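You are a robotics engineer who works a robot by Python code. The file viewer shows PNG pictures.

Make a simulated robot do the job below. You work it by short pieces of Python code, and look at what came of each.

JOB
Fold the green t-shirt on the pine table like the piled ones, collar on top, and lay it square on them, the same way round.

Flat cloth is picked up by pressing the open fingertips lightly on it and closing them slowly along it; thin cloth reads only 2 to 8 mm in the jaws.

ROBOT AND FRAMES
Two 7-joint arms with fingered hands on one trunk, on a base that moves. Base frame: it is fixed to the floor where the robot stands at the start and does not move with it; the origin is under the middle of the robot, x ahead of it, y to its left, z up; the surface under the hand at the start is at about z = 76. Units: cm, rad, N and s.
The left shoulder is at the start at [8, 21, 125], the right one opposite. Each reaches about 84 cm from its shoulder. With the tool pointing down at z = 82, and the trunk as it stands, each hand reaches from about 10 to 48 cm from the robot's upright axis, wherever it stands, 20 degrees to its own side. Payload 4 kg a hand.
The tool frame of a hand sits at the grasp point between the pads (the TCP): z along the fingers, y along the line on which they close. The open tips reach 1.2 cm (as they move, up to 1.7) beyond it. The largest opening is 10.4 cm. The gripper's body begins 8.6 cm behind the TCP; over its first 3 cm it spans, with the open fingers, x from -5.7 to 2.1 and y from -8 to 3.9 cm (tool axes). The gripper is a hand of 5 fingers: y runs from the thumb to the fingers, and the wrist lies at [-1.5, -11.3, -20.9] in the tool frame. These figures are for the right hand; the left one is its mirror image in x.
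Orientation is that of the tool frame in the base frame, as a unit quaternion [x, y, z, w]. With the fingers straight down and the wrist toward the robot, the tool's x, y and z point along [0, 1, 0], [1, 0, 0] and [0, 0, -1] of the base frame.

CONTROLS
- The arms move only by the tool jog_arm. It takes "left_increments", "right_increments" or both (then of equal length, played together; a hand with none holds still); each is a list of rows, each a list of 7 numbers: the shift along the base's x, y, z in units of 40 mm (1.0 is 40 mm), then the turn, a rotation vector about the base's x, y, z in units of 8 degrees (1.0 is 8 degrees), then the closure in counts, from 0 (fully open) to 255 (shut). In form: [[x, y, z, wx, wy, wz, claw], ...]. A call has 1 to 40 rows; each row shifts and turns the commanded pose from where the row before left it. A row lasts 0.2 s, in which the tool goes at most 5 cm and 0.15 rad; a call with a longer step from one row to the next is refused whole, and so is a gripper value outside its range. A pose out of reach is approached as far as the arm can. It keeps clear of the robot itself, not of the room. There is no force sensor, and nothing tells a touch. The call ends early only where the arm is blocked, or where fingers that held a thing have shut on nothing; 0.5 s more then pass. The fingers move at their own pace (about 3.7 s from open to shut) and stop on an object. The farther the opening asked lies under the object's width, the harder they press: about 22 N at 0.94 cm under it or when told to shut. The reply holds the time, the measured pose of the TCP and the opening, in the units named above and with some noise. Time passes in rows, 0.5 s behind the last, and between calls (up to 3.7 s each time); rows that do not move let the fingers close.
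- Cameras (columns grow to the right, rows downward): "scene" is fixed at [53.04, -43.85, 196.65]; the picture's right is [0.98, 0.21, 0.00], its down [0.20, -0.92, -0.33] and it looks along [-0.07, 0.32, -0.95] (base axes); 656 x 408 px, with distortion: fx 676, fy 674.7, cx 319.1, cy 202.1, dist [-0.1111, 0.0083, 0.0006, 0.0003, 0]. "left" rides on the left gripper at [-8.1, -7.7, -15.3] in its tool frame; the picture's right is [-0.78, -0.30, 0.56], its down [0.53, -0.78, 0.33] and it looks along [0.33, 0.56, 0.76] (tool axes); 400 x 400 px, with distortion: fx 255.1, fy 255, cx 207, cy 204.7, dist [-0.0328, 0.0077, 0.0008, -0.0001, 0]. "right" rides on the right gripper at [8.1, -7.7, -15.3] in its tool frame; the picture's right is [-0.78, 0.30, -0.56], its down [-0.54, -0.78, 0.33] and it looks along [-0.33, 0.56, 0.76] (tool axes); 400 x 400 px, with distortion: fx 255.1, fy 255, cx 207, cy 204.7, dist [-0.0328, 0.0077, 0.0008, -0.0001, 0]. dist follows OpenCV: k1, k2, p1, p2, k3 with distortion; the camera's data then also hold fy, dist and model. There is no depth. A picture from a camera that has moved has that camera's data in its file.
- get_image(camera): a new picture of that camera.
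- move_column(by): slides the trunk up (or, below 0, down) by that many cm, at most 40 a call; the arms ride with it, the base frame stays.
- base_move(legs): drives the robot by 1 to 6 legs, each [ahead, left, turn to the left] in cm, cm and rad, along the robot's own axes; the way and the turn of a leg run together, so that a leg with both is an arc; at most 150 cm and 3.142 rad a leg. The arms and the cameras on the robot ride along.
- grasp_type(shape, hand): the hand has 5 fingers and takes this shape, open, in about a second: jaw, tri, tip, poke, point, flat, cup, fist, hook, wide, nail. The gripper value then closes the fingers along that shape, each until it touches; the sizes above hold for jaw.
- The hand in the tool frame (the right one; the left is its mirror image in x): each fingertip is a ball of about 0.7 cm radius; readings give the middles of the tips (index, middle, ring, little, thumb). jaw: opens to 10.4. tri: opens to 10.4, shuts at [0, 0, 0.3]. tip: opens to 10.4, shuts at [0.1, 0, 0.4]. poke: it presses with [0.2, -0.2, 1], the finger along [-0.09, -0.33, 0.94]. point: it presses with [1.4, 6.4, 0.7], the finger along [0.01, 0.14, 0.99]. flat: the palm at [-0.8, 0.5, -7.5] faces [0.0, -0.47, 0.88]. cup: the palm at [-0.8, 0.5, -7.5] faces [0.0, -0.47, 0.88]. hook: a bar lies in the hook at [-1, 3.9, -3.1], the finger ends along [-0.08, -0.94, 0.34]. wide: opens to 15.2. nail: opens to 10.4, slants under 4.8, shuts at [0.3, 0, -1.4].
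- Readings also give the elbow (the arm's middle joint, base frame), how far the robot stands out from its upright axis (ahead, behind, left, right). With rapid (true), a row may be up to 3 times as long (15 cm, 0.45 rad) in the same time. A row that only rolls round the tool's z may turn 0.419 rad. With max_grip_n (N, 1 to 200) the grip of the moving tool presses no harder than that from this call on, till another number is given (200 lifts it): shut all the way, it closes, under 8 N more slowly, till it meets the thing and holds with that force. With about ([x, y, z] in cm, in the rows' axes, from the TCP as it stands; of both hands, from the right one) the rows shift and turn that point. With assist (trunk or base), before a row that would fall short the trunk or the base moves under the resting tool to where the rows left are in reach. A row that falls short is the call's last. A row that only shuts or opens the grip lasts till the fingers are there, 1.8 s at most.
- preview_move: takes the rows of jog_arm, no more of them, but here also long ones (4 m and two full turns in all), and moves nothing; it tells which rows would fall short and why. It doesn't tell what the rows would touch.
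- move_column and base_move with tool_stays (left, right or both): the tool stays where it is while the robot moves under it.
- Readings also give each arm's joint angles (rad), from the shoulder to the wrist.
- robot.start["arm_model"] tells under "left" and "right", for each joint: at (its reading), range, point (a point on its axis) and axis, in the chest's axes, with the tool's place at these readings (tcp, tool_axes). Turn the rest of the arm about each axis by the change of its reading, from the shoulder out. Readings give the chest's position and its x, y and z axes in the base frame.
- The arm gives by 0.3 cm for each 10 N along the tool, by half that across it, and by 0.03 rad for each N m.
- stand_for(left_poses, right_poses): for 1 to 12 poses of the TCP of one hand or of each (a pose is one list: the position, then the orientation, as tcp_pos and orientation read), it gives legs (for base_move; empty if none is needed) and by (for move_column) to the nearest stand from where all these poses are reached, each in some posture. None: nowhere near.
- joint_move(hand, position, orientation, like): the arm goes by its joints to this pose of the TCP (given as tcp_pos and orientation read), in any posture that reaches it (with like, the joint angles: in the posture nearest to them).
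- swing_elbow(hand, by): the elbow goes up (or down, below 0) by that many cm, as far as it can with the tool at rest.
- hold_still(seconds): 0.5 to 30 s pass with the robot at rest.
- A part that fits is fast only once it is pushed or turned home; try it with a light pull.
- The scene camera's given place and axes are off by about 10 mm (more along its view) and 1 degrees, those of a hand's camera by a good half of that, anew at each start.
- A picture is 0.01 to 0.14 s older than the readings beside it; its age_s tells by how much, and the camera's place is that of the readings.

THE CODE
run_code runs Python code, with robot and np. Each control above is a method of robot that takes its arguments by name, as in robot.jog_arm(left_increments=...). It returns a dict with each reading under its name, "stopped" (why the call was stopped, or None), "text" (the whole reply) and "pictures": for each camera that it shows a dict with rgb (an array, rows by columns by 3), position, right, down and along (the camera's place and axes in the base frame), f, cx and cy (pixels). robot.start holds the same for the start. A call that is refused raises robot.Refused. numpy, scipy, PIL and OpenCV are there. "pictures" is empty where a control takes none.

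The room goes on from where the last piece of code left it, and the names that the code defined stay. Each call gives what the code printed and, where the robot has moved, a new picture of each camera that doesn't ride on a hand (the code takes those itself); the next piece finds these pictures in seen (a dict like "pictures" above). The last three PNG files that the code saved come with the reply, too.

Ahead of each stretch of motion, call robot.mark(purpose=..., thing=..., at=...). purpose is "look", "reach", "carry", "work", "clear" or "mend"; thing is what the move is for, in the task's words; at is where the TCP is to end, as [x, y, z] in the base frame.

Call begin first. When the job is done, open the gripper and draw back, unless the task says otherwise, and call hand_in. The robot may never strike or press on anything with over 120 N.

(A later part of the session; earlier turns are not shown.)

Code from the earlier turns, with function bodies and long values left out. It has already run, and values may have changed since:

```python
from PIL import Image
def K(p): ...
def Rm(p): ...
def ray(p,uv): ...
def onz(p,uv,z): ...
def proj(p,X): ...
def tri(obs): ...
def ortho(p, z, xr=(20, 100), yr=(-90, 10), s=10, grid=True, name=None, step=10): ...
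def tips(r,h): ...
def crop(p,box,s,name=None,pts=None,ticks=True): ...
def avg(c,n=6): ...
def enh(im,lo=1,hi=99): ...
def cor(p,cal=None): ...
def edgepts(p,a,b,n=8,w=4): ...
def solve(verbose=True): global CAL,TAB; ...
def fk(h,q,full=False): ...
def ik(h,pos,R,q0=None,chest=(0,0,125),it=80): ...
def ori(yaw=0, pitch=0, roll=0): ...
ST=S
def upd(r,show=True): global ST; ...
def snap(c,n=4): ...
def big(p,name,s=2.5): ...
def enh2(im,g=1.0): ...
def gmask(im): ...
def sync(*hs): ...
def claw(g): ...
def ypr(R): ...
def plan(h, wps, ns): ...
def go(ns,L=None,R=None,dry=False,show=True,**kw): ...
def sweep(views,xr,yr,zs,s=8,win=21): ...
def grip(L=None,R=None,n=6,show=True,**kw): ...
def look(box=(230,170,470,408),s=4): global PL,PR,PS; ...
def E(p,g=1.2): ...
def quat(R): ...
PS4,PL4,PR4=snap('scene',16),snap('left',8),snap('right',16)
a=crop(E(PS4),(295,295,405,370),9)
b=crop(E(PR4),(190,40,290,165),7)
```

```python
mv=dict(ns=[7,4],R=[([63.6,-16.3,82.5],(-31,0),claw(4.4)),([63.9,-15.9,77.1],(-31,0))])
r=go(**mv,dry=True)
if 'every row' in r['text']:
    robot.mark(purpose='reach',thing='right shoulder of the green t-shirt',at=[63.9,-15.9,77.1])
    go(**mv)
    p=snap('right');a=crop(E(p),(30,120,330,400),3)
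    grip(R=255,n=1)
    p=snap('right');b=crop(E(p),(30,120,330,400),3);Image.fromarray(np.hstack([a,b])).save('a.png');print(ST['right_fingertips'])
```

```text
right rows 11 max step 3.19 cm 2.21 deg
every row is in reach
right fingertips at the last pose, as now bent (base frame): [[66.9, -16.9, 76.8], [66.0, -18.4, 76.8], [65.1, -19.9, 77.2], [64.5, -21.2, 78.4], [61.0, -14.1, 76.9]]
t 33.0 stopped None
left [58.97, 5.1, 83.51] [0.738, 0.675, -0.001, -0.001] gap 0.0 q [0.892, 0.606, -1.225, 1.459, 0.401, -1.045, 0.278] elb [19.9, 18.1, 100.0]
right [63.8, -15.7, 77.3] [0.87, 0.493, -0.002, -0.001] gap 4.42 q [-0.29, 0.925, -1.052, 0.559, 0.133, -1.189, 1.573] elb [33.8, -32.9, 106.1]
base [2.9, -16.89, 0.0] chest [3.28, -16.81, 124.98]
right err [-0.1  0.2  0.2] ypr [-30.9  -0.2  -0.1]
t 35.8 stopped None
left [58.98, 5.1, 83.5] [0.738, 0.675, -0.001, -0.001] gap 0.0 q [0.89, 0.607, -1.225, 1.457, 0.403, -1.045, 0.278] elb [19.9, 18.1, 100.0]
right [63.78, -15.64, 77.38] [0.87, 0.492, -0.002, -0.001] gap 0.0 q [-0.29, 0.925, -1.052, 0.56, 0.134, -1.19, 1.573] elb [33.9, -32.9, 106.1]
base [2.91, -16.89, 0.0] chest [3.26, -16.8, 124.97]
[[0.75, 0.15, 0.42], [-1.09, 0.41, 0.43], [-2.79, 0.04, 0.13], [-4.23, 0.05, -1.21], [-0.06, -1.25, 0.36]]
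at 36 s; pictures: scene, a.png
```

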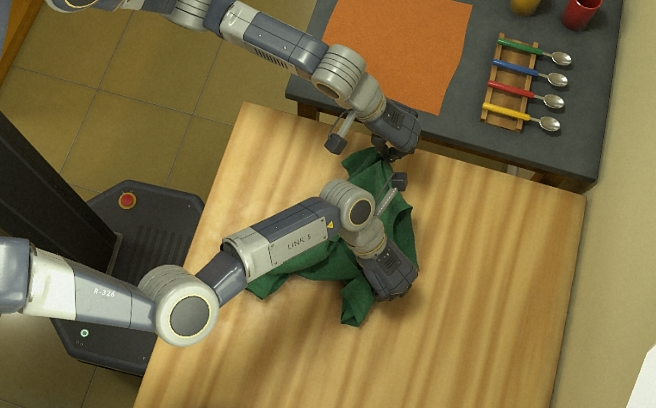

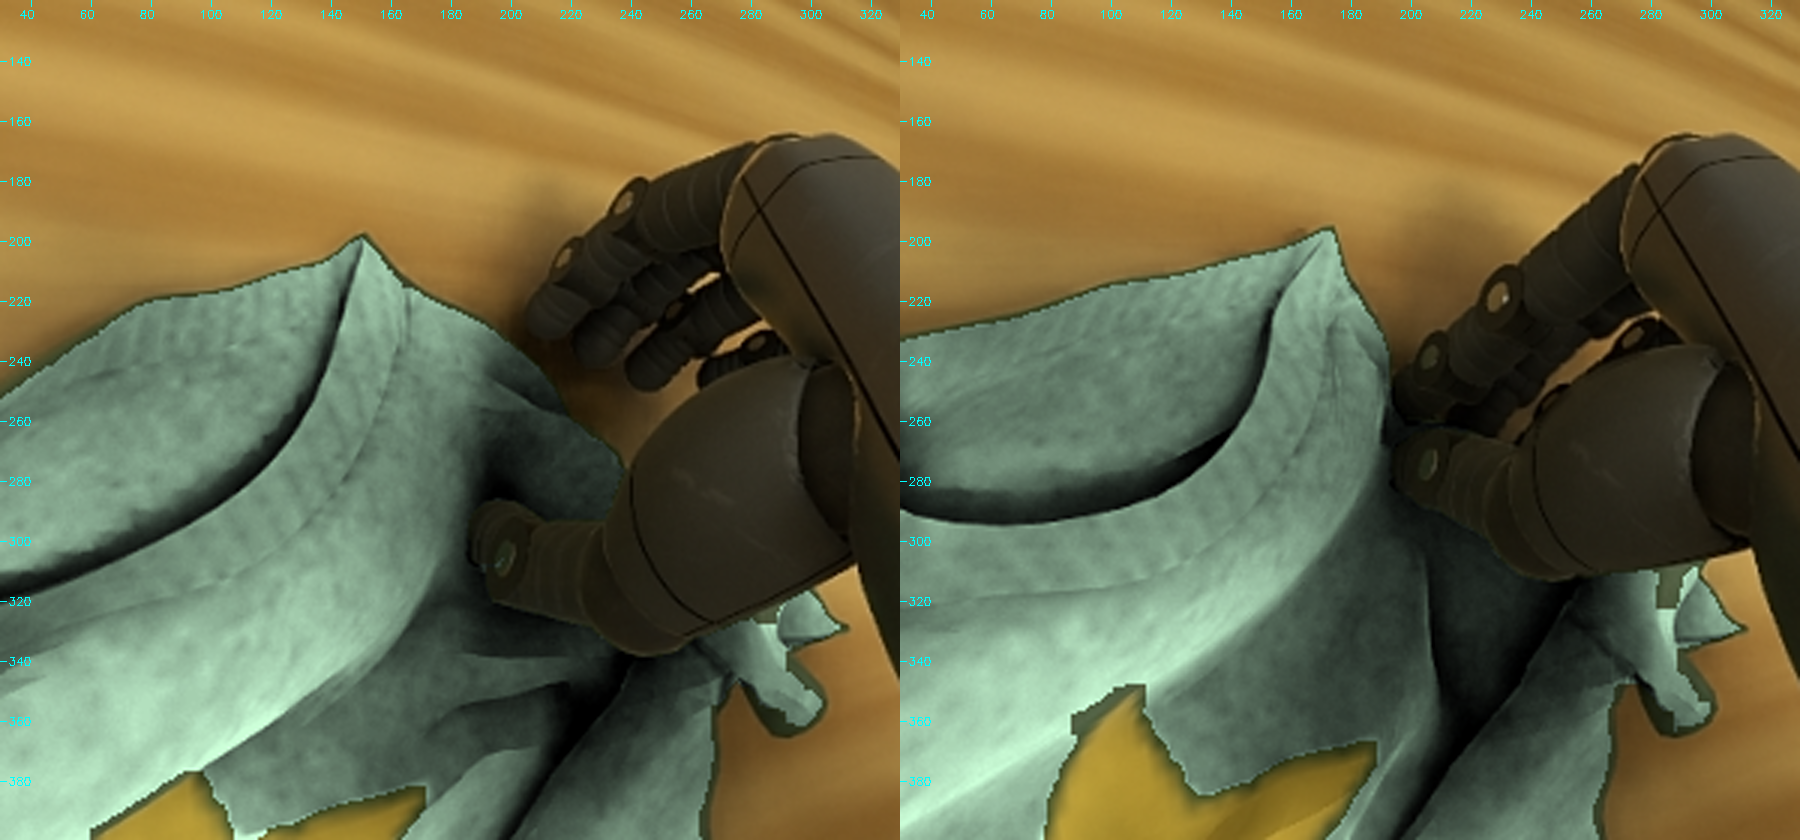

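```python
mv=dict(ns=[5,14],L=[([60,3,88],(-5,5)),([66,-2.5,124],(-5,35))],R=[([62,-19.5,87],(-15,5)),([66,-26.5,124.5],(5,35))])
r=go(**mv,dry=True)
if 'every row' in r['text']:
    robot.mark(purpose='work',thing='green t-shirt: lift by the shoulders to hang out',at=[66,-14.5,124])
    go(**mv)
    look((230,60,560,408),2.8)
```

```text
left rows 19 max step 3.47 cm 2.77 deg
right rows 19 max step 3.45 cm 4.11 deg
every row is in reach
left fingertips at the last pose, as now bent (base frame): [[66.4, -3.1, 123.8], [66.5, -1.5, 123.8], [66.2, 0.2, 123.8], [65.9, 1.8, 125.1], [65.4, -2.3, 123.0]]
right fingertips at the last pose, as now bent (base frame): [[66.3, -25.7, 124.4], [66.4, -27.6, 124.4], [66.2, -29.2, 124.5], [65.7, -30.7, 125.6], [65.2, -26.5, 123.6]]
t 41.2 stopped None
left [66.04, -2.52, 123.98] [0.704, 0.644, 0.201, 0.222] gap 0.0 q [0.529, 1.222, -0.813, 1.759, 0.421, -1.349, 0.6] elb [34.2, 19.3, 113.5]
right [65.97, -26.38, 124.59] [0.645, 0.703, 0.222, 0.203] gap 0.0 q [0.44, 1.321, -0.918, 1.724, 0.38, -1.386, 0.763] elb [36.3, -51.6, 116.5]
base [2.9, -16.89, 0.0] chest [3.36, -16.9, 125.02]
left err [ 0.04 -0.02 -0.02] ypr [-5.  34.9 -0.2]
right err [-0.03  0.12  0.09] ypr [ 4.9 35.   0.1]
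at 42 s; pictures: scene, a.png, b.png, c.png
```

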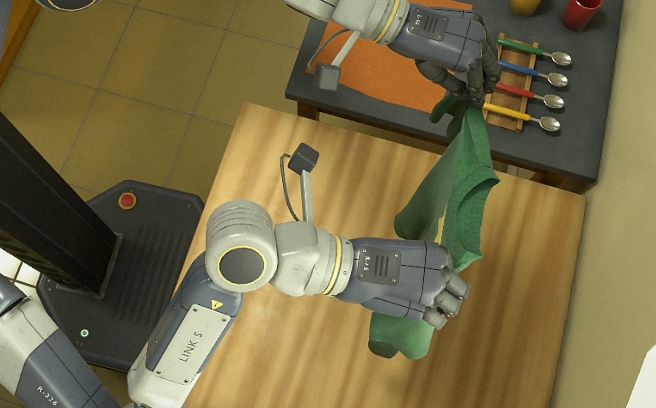

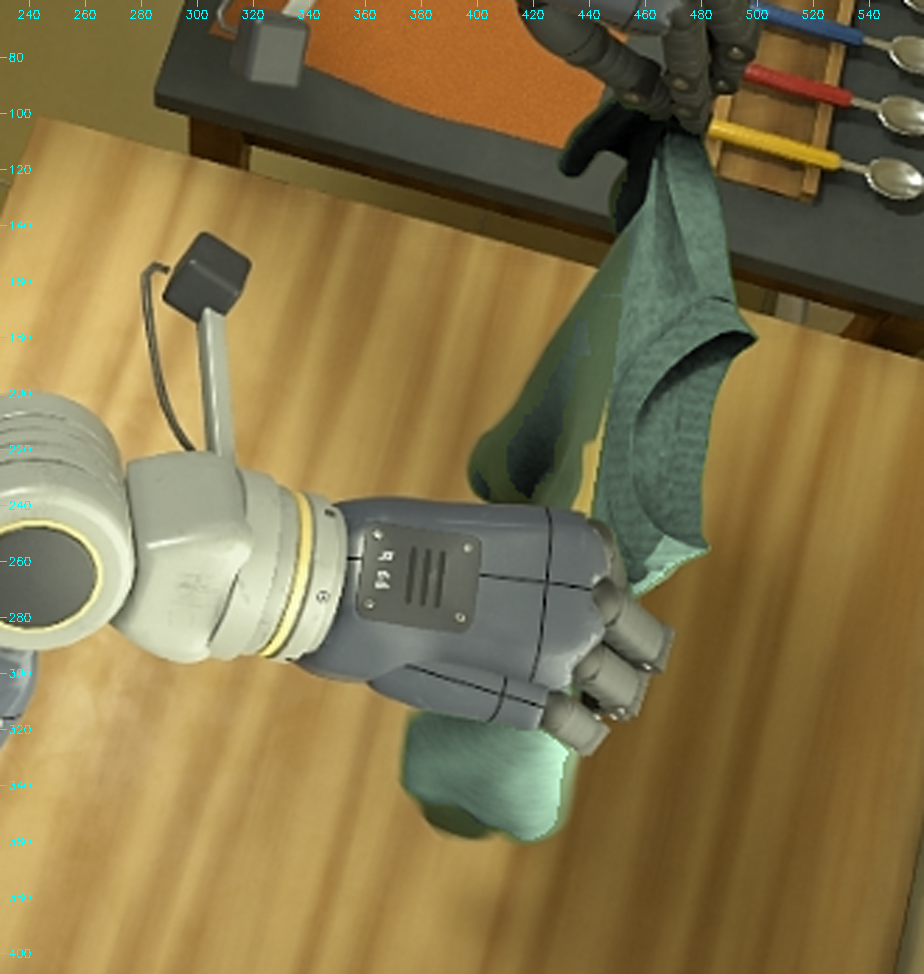

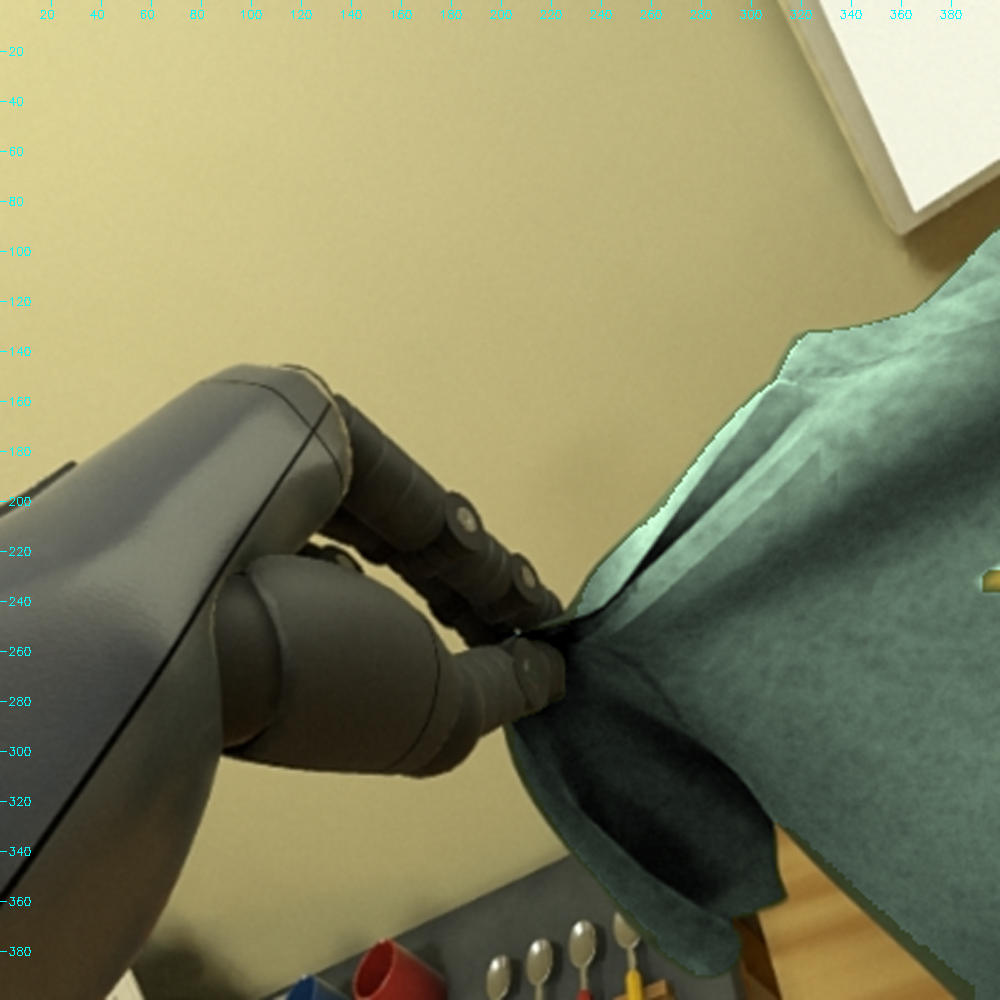

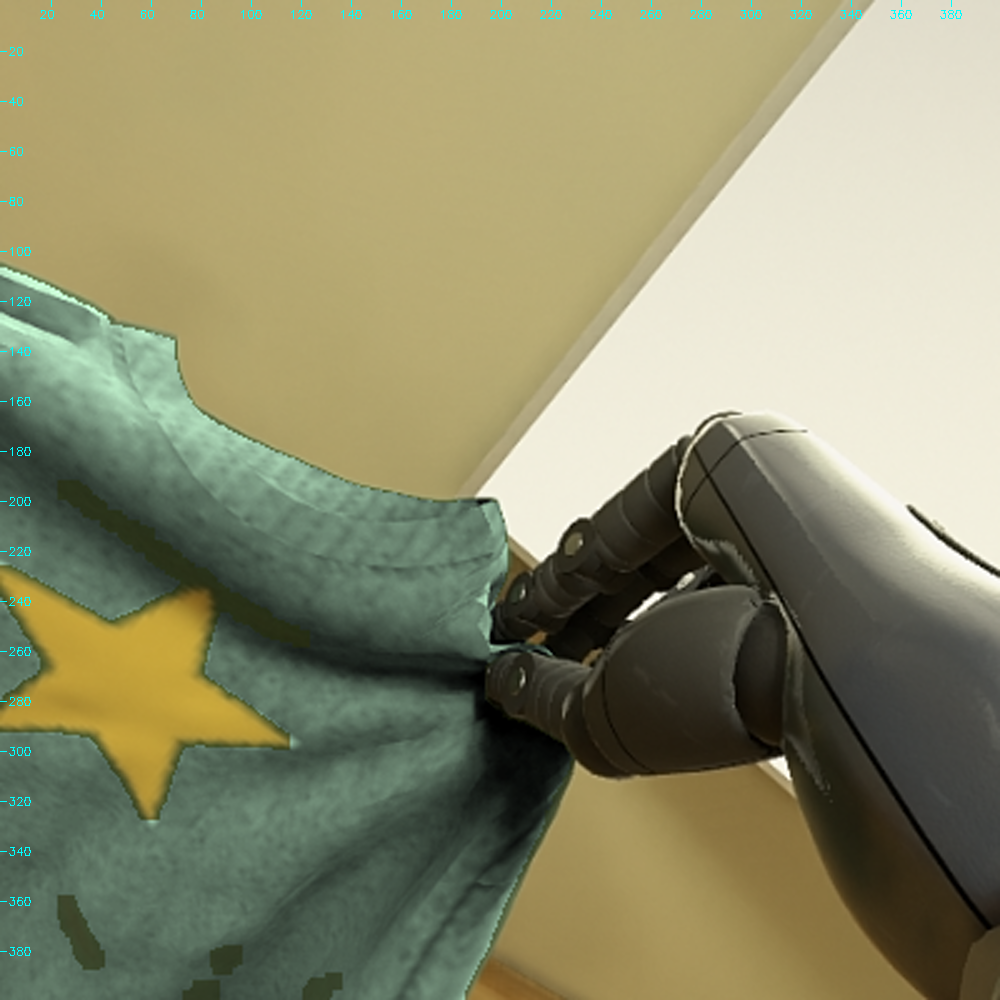

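```python
print('frame',tri([(cor(PL),(361,93.5)),(cor(PR),(184,199))]))
PS5=snap('scene',16)
q=dict(PS5);q['rgb']=np.clip((PS5['rgb']/255.)**.7*300,0,255).astype(np.uint8)
crop(q,(350,80,520,370),4,'a.png')
for z in [82,86]: print(z,onz(cor(PS5),[(397,225),(405,236),(372,345),(395,358),(420,359),(432,335)],z))
print(onz(cor(PS5),[(372,345),(395,358),(420,359),(432,335)],108))
```

```text
frame (array([ 94.46, -27.37, 116.72]), [np.float64(0.07702945441057368), np.float64(0.07702945441059741)])
82 [[ 63.02  -7.44  82.  ]
 [ 64.77  -9.11  82.  ]
 [ 62.79 -29.07  82.  ]
 [ 66.99 -30.35  82.  ]
 [ 71.13 -29.61  82.  ]
 [ 72.42 -25.22  82.  ]]
86 [[ 62.69  -8.73  86.  ]
 [ 64.39 -10.34  86.  ]
 [ 62.48 -29.6   86.  ]
 [ 66.52 -30.84  86.  ]
 [ 70.52 -30.13  86.  ]
 [ 71.76 -25.89  86.  ]]
[[ 60.73 -32.52 108.  ]
 [ 63.96 -33.52 108.  ]
 [ 67.17 -32.95 108.  ]
 [ 68.16 -29.55 108.  ]]
at 43 s; pictures: a.png
```

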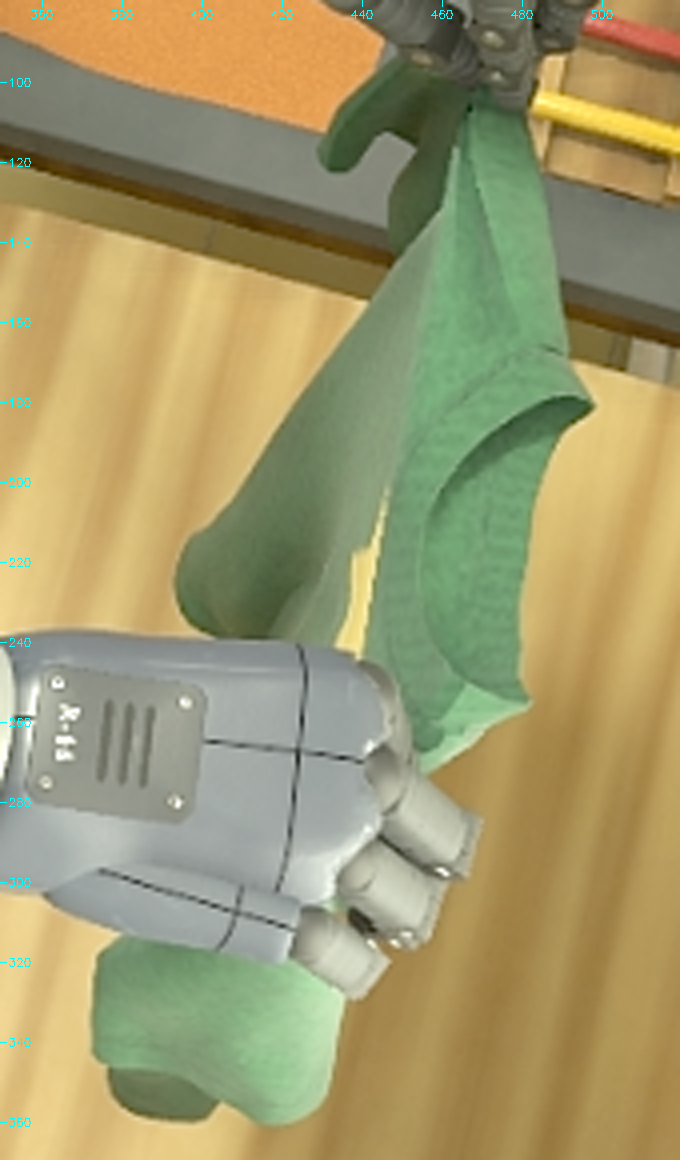

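```python
def both(pts,yl=-2.5,yr=-26.5,yawl=-5,yawr=5):
    return dict(L=[([x,yl,z],(yawl,p)) for x,z,p in pts],R=[([x,yr,z+.3],(yawr,p)) for x,z,p in pts])
mv=dict(ns=[5,3,6,5,4],**both([(80,121,40),(76,113.5,38),(58,95,28),(43,83.5,20),(34.5,79,15)]))
r=go(**mv,dry=True)
```

```text
left rows 23 max step 4.69 cm 1.9 deg
right rows 23 max step 4.69 cm 1.9 deg
every row is in reach
left fingertips at the last pose, as now bent (base frame): [[34.9, -3.1, 78.7], [34.9, -1.5, 78.7], [34.7, 0.2, 78.9], [34.8, 1.7, 80.2], [33.6, -2.3, 78.3]]
right fingertips at the last pose, as now bent (base frame): [[34.9, -25.7, 79.0], [34.8, -27.6, 79.1], [34.7, -29.2, 79.3], [34.6, -30.6, 80.6], [33.5, -26.5, 78.8]]
at 43 s; pictures: scene
```

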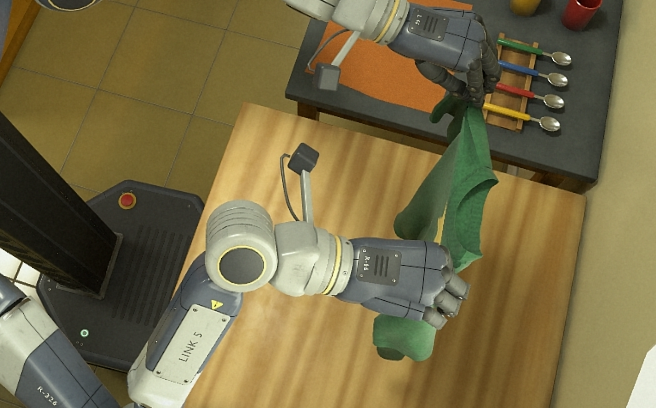

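```python
robot.mark(purpose='work',thing='green t-shirt: lay flat, face down',at=[34.5,-14.5,79])
go(**mv)
look((180,100,520,408),3)
```

```text
t 49.9 stopped None
left [34.41, -2.4, 79.03] [0.73, 0.671, 0.089, 0.094] gap 0.0 q [0.204, -0.757, -0.208, 1.972, 0.049, -0.33, -0.244] elb [-10.7, -0.0, 104.5]
right [34.23, -26.36, 79.45] [0.671, 0.73, 0.094, 0.091] gap 0.0 q [0.269, -0.775, -0.424, 1.948, -0.476, -0.33, 0.192] elb [-10.7, -32.8, 104.8]
base [2.9, -16.89, 0.0] chest [2.98, -16.9, 124.98]
left err [-0.09  0.1   0.03] ypr [-4.9 14.9  0.2]
right err [-0.27  0.14  0.15] ypr [ 4.9 15.  -0.4]
at 50 s; pictures: scene, a.png, b.png, c.png
```

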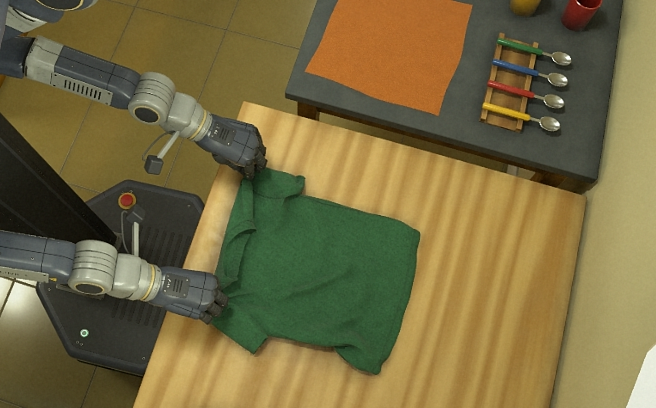

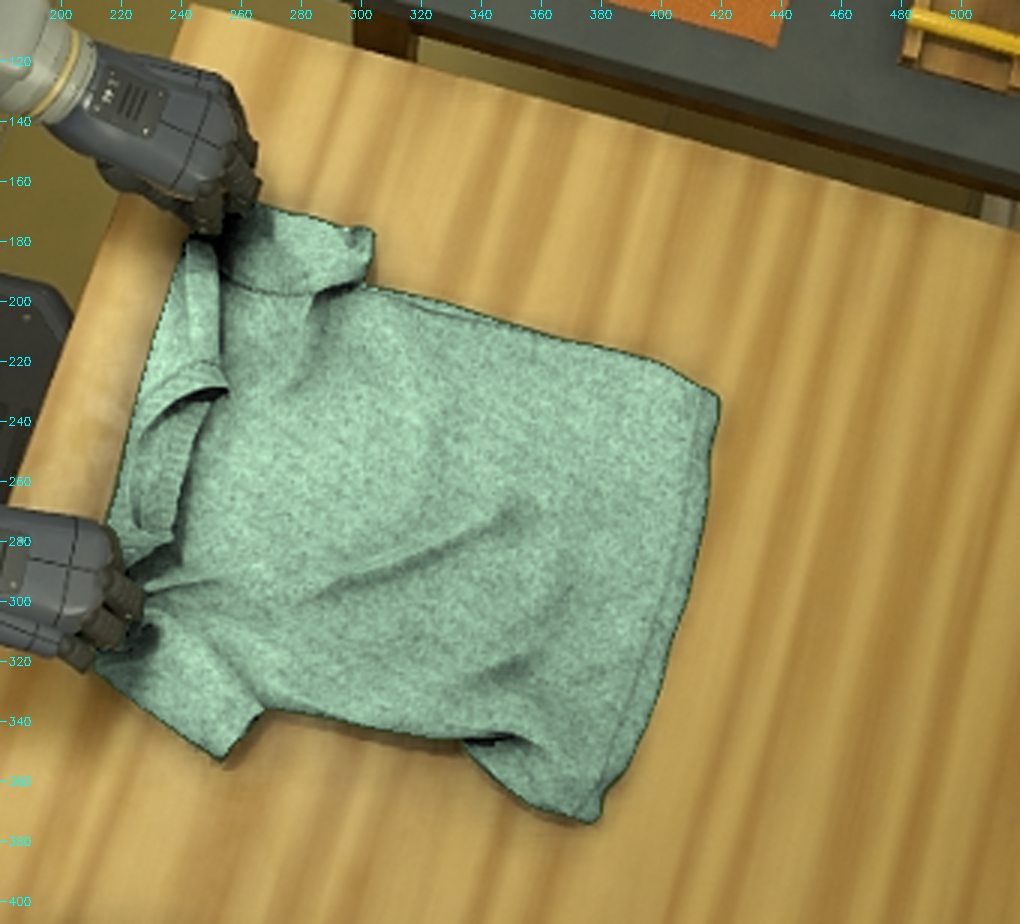

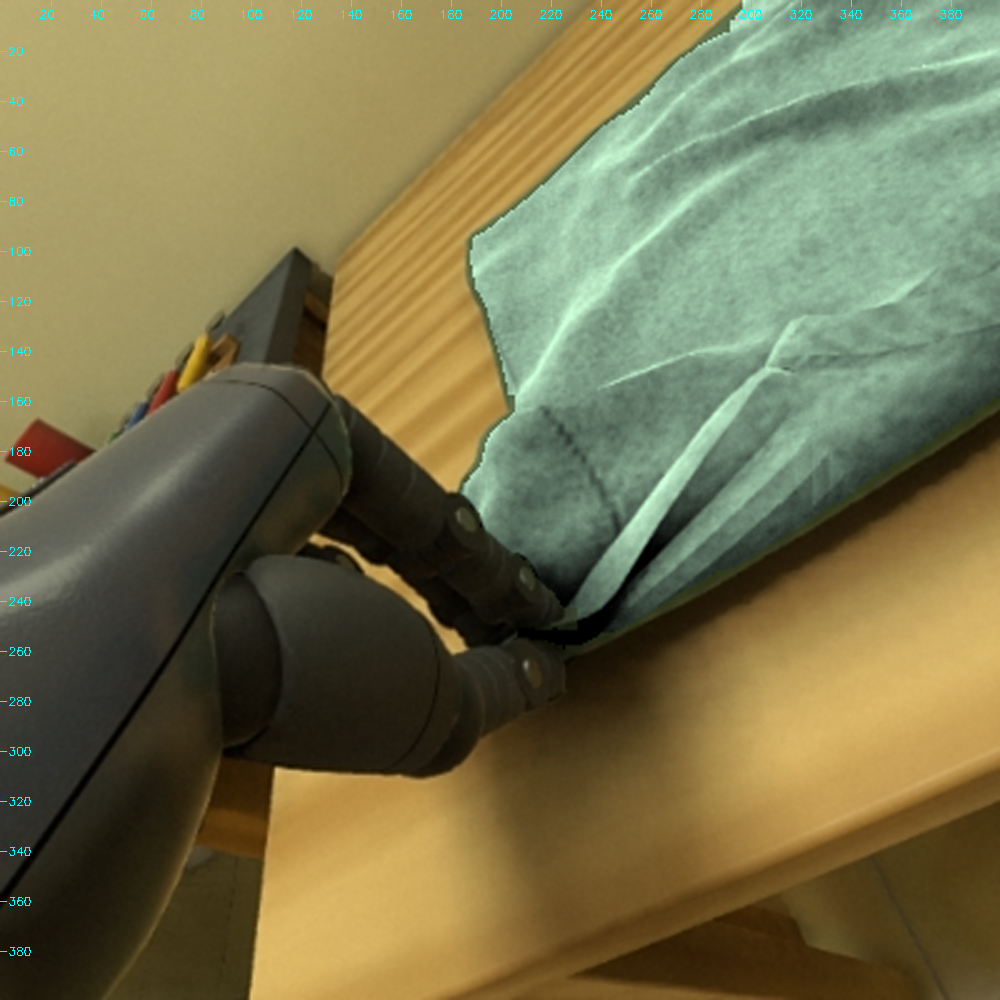

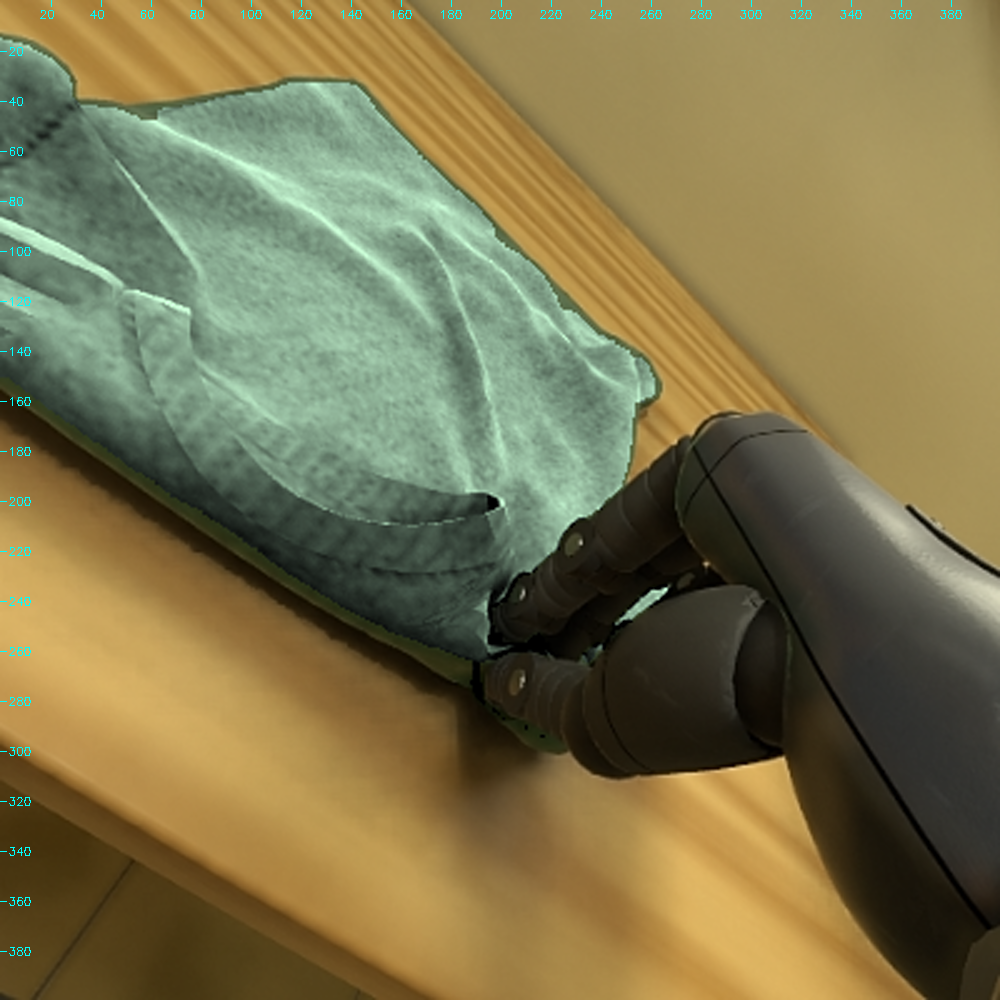

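```python
PS6=snap('scene',20)
ortho(E(cor(PS6)),76.8,(26,76),(-42,10),20,name='a.png',step=5)
```

```text
at 50 s; pictures: a.png
```

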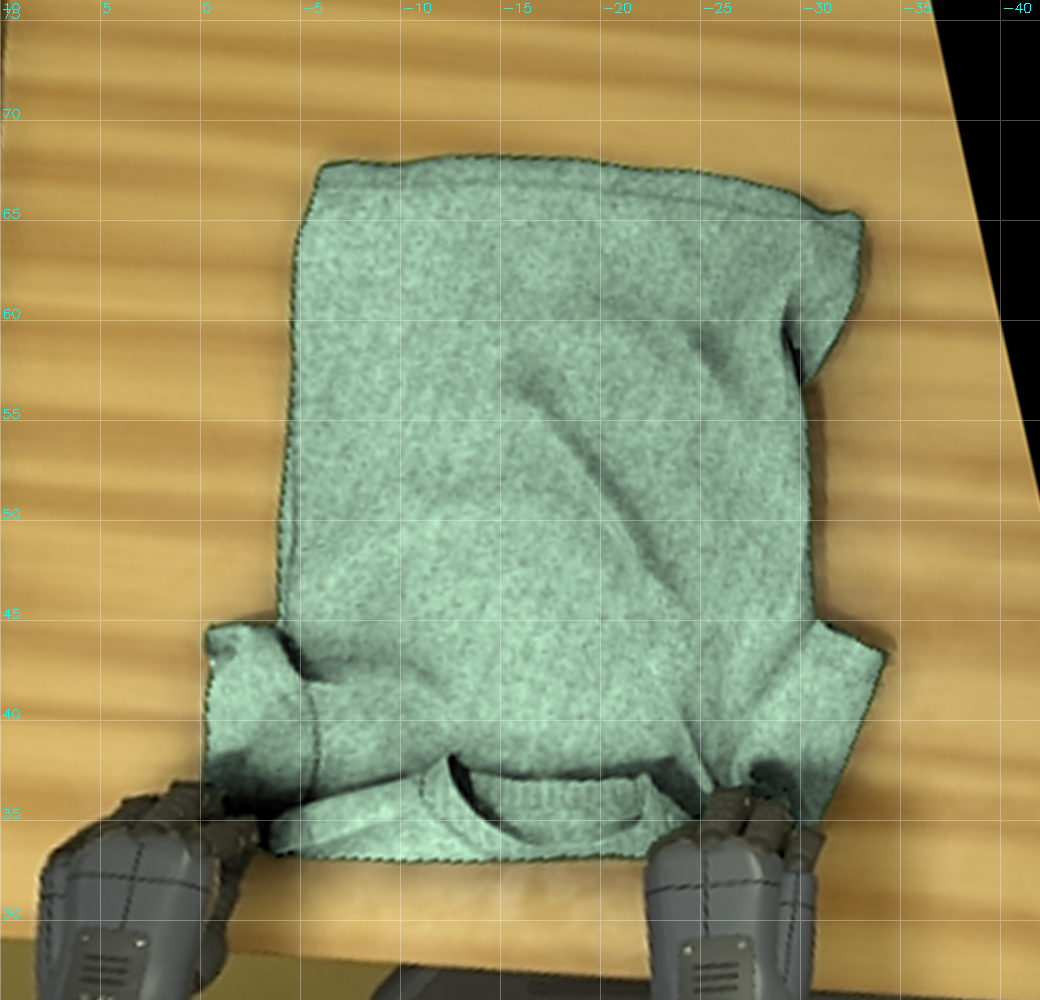

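```python
mv=dict(ns=[7],L=[([34,-3.8,79.8],(-5,55))],R=[([33.5,-25.5,79.8],(5,55))])
r=go(**mv,dry=True)
for h in ['left','right']:
    w=mv['L' if h=='left' else 'R'][0]
    print(ik(h,w[0],ori(*w[1]),ST[h+'_joint angles'],ST['chest position']))
```

```text
left rows 7 max step 0.31 cm 7.67 deg
right rows 7 max step 0.29 cm 7.67 deg
every row is in reach
left fingertips at the last pose, as now bent (base frame): [[34.4, -4.4, 79.7], [34.6, -2.8, 79.7], [34.3, -1.1, 79.7], [33.5, 0.5, 80.6], [33.7, -3.6, 78.7]]
right fingertips at the last pose, as now bent (base frame): [[34.0, -24.7, 79.9], [33.9, -26.5, 79.8], [33.7, -28.2, 79.8], [32.8, -29.7, 80.7], [33.1, -25.4, 78.9]]
(array([-0.06, -0.71, -0.16,  1.43,  0.12,  0.89, -0.18]), np.float64(0.024368699283633825), array([-10.19,   5.8 , 103.42]))
(array([ 0.49, -0.79, -0.27,  1.4 , -0.47,  0.96,  0.1 ]), np.float64(0.004523795453796976), array([ -9.55, -27.6 , 105.27]))
at 50 s; pictures: scene
```

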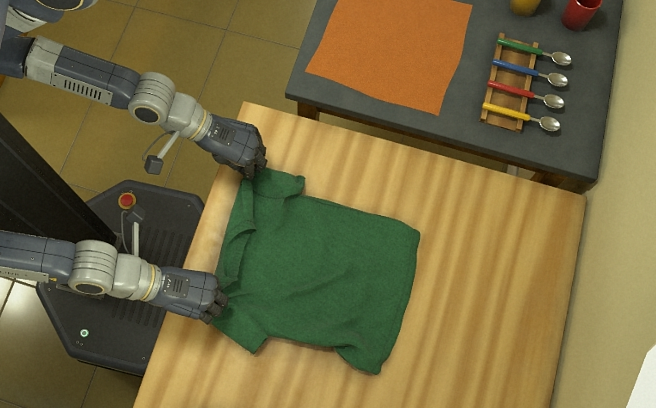

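```python
robot.mark(purpose='work',thing='green t-shirt: lay the collar out flat',at=[34,-14.5,79.8])
go(ns=[7],L=[([34,-3.6,79.6],(-5,52))],R=[([33.6,-25.6,79.6],(5,52))])
look((150,100,490,408),3)
```

```text
t 52.8 stopped None
left [34.11, -3.55, 79.58] [0.663, 0.607, 0.298, 0.322] gap 0.0 q [-0.073, -0.728, -0.15, 1.475, 0.141, 0.815, -0.201] elb [-10.4, 5.9, 104.0]
right [33.58, -25.47, 79.65] [0.608, 0.662, 0.321, 0.298] gap 0.0 q [0.325, -0.782, -0.302, 1.443, -0.244, 0.843, -0.058] elb [-10.6, -31.3, 105.1]
base [2.9, -16.89, 0.0] chest [2.96, -16.89, 125.05]
left err [ 0.11  0.05 -0.02] ypr [-5.2 52.   0.4]
right err [-0.02  0.13  0.05] ypr [ 5.1 52.  -0.4]
at 53 s; pictures: scene, a.png, b.png, c.png
```

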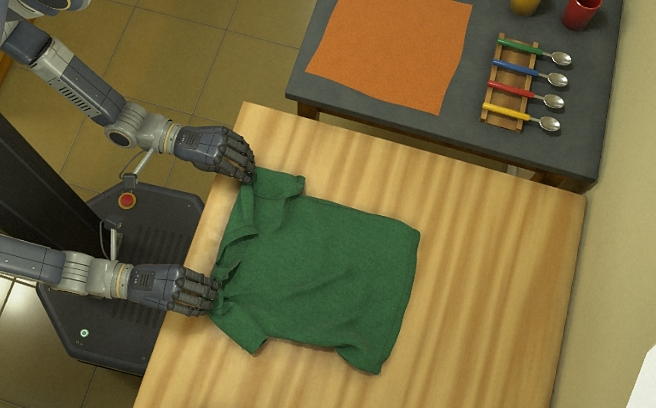

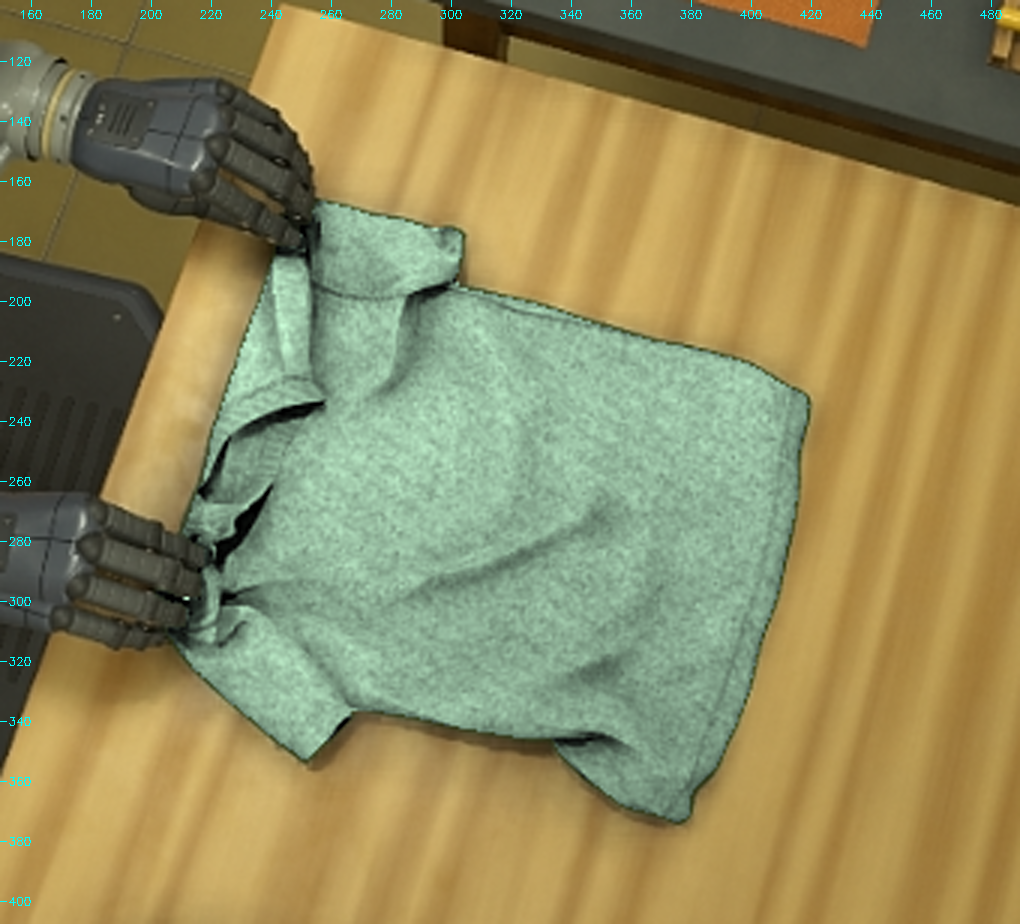

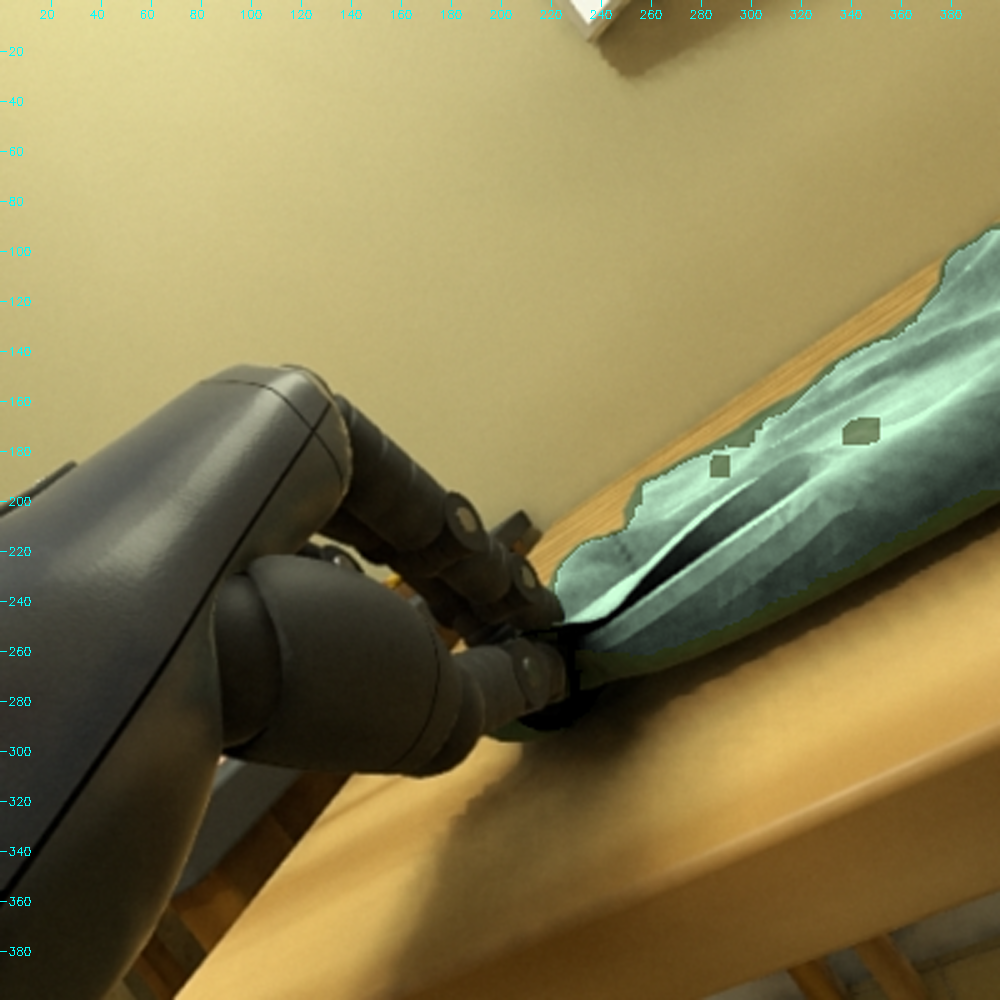

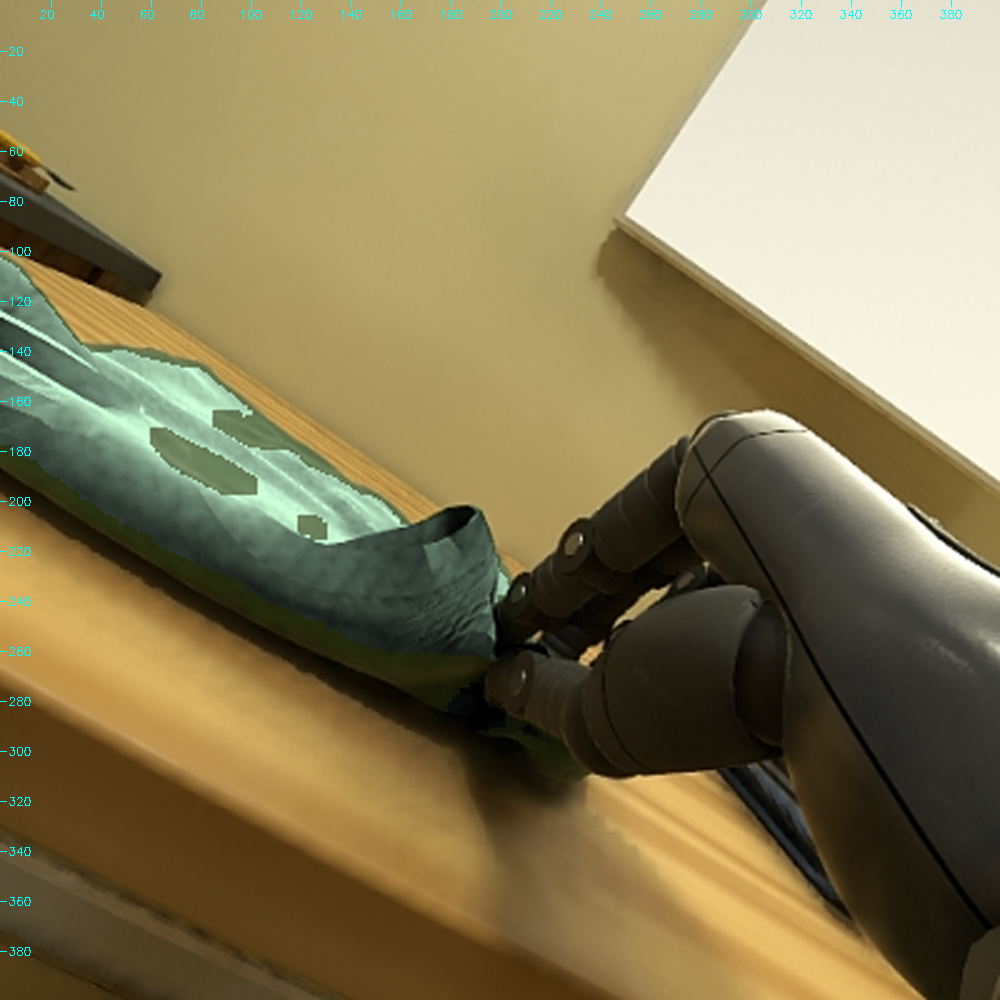

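```python
robot.mark(purpose='clear',thing='left shoulder of the green t-shirt',at=[34,3,88])
grip(L=claw(2.6),n=1,show=False)
go(ns=[3,6],L=[([31.5,-2.5,82.5],(-5,42),claw(3.5)),([34,4,89],(-15,15),claw(4.4))])
look((150,100,490,408),3)
```

```text
t 56.3 stopped None
left [34.04, 4.03, 88.96] [0.786, 0.604, 0.077, 0.102] gap 4.31 q [-0.595, -0.927, 0.483, 2.295, 0.424, -0.536, -0.049] elb [-10.3, 17.3, 108.5]
right [33.59, -25.43, 79.64] [0.608, 0.663, 0.32, 0.298] gap 0.0 q [0.325, -0.784, -0.302, 1.443, -0.244, 0.843, -0.058] elb [-10.6, -31.3, 105.1]
base [2.9, -16.89, 0.0] chest [2.99, -16.82, 125.05]
left err [ 0.04  0.03 -0.04] ypr [-14.9  14.7  -0.1]
at 56 s; pictures: scene, a.png, b.png, c.png
```

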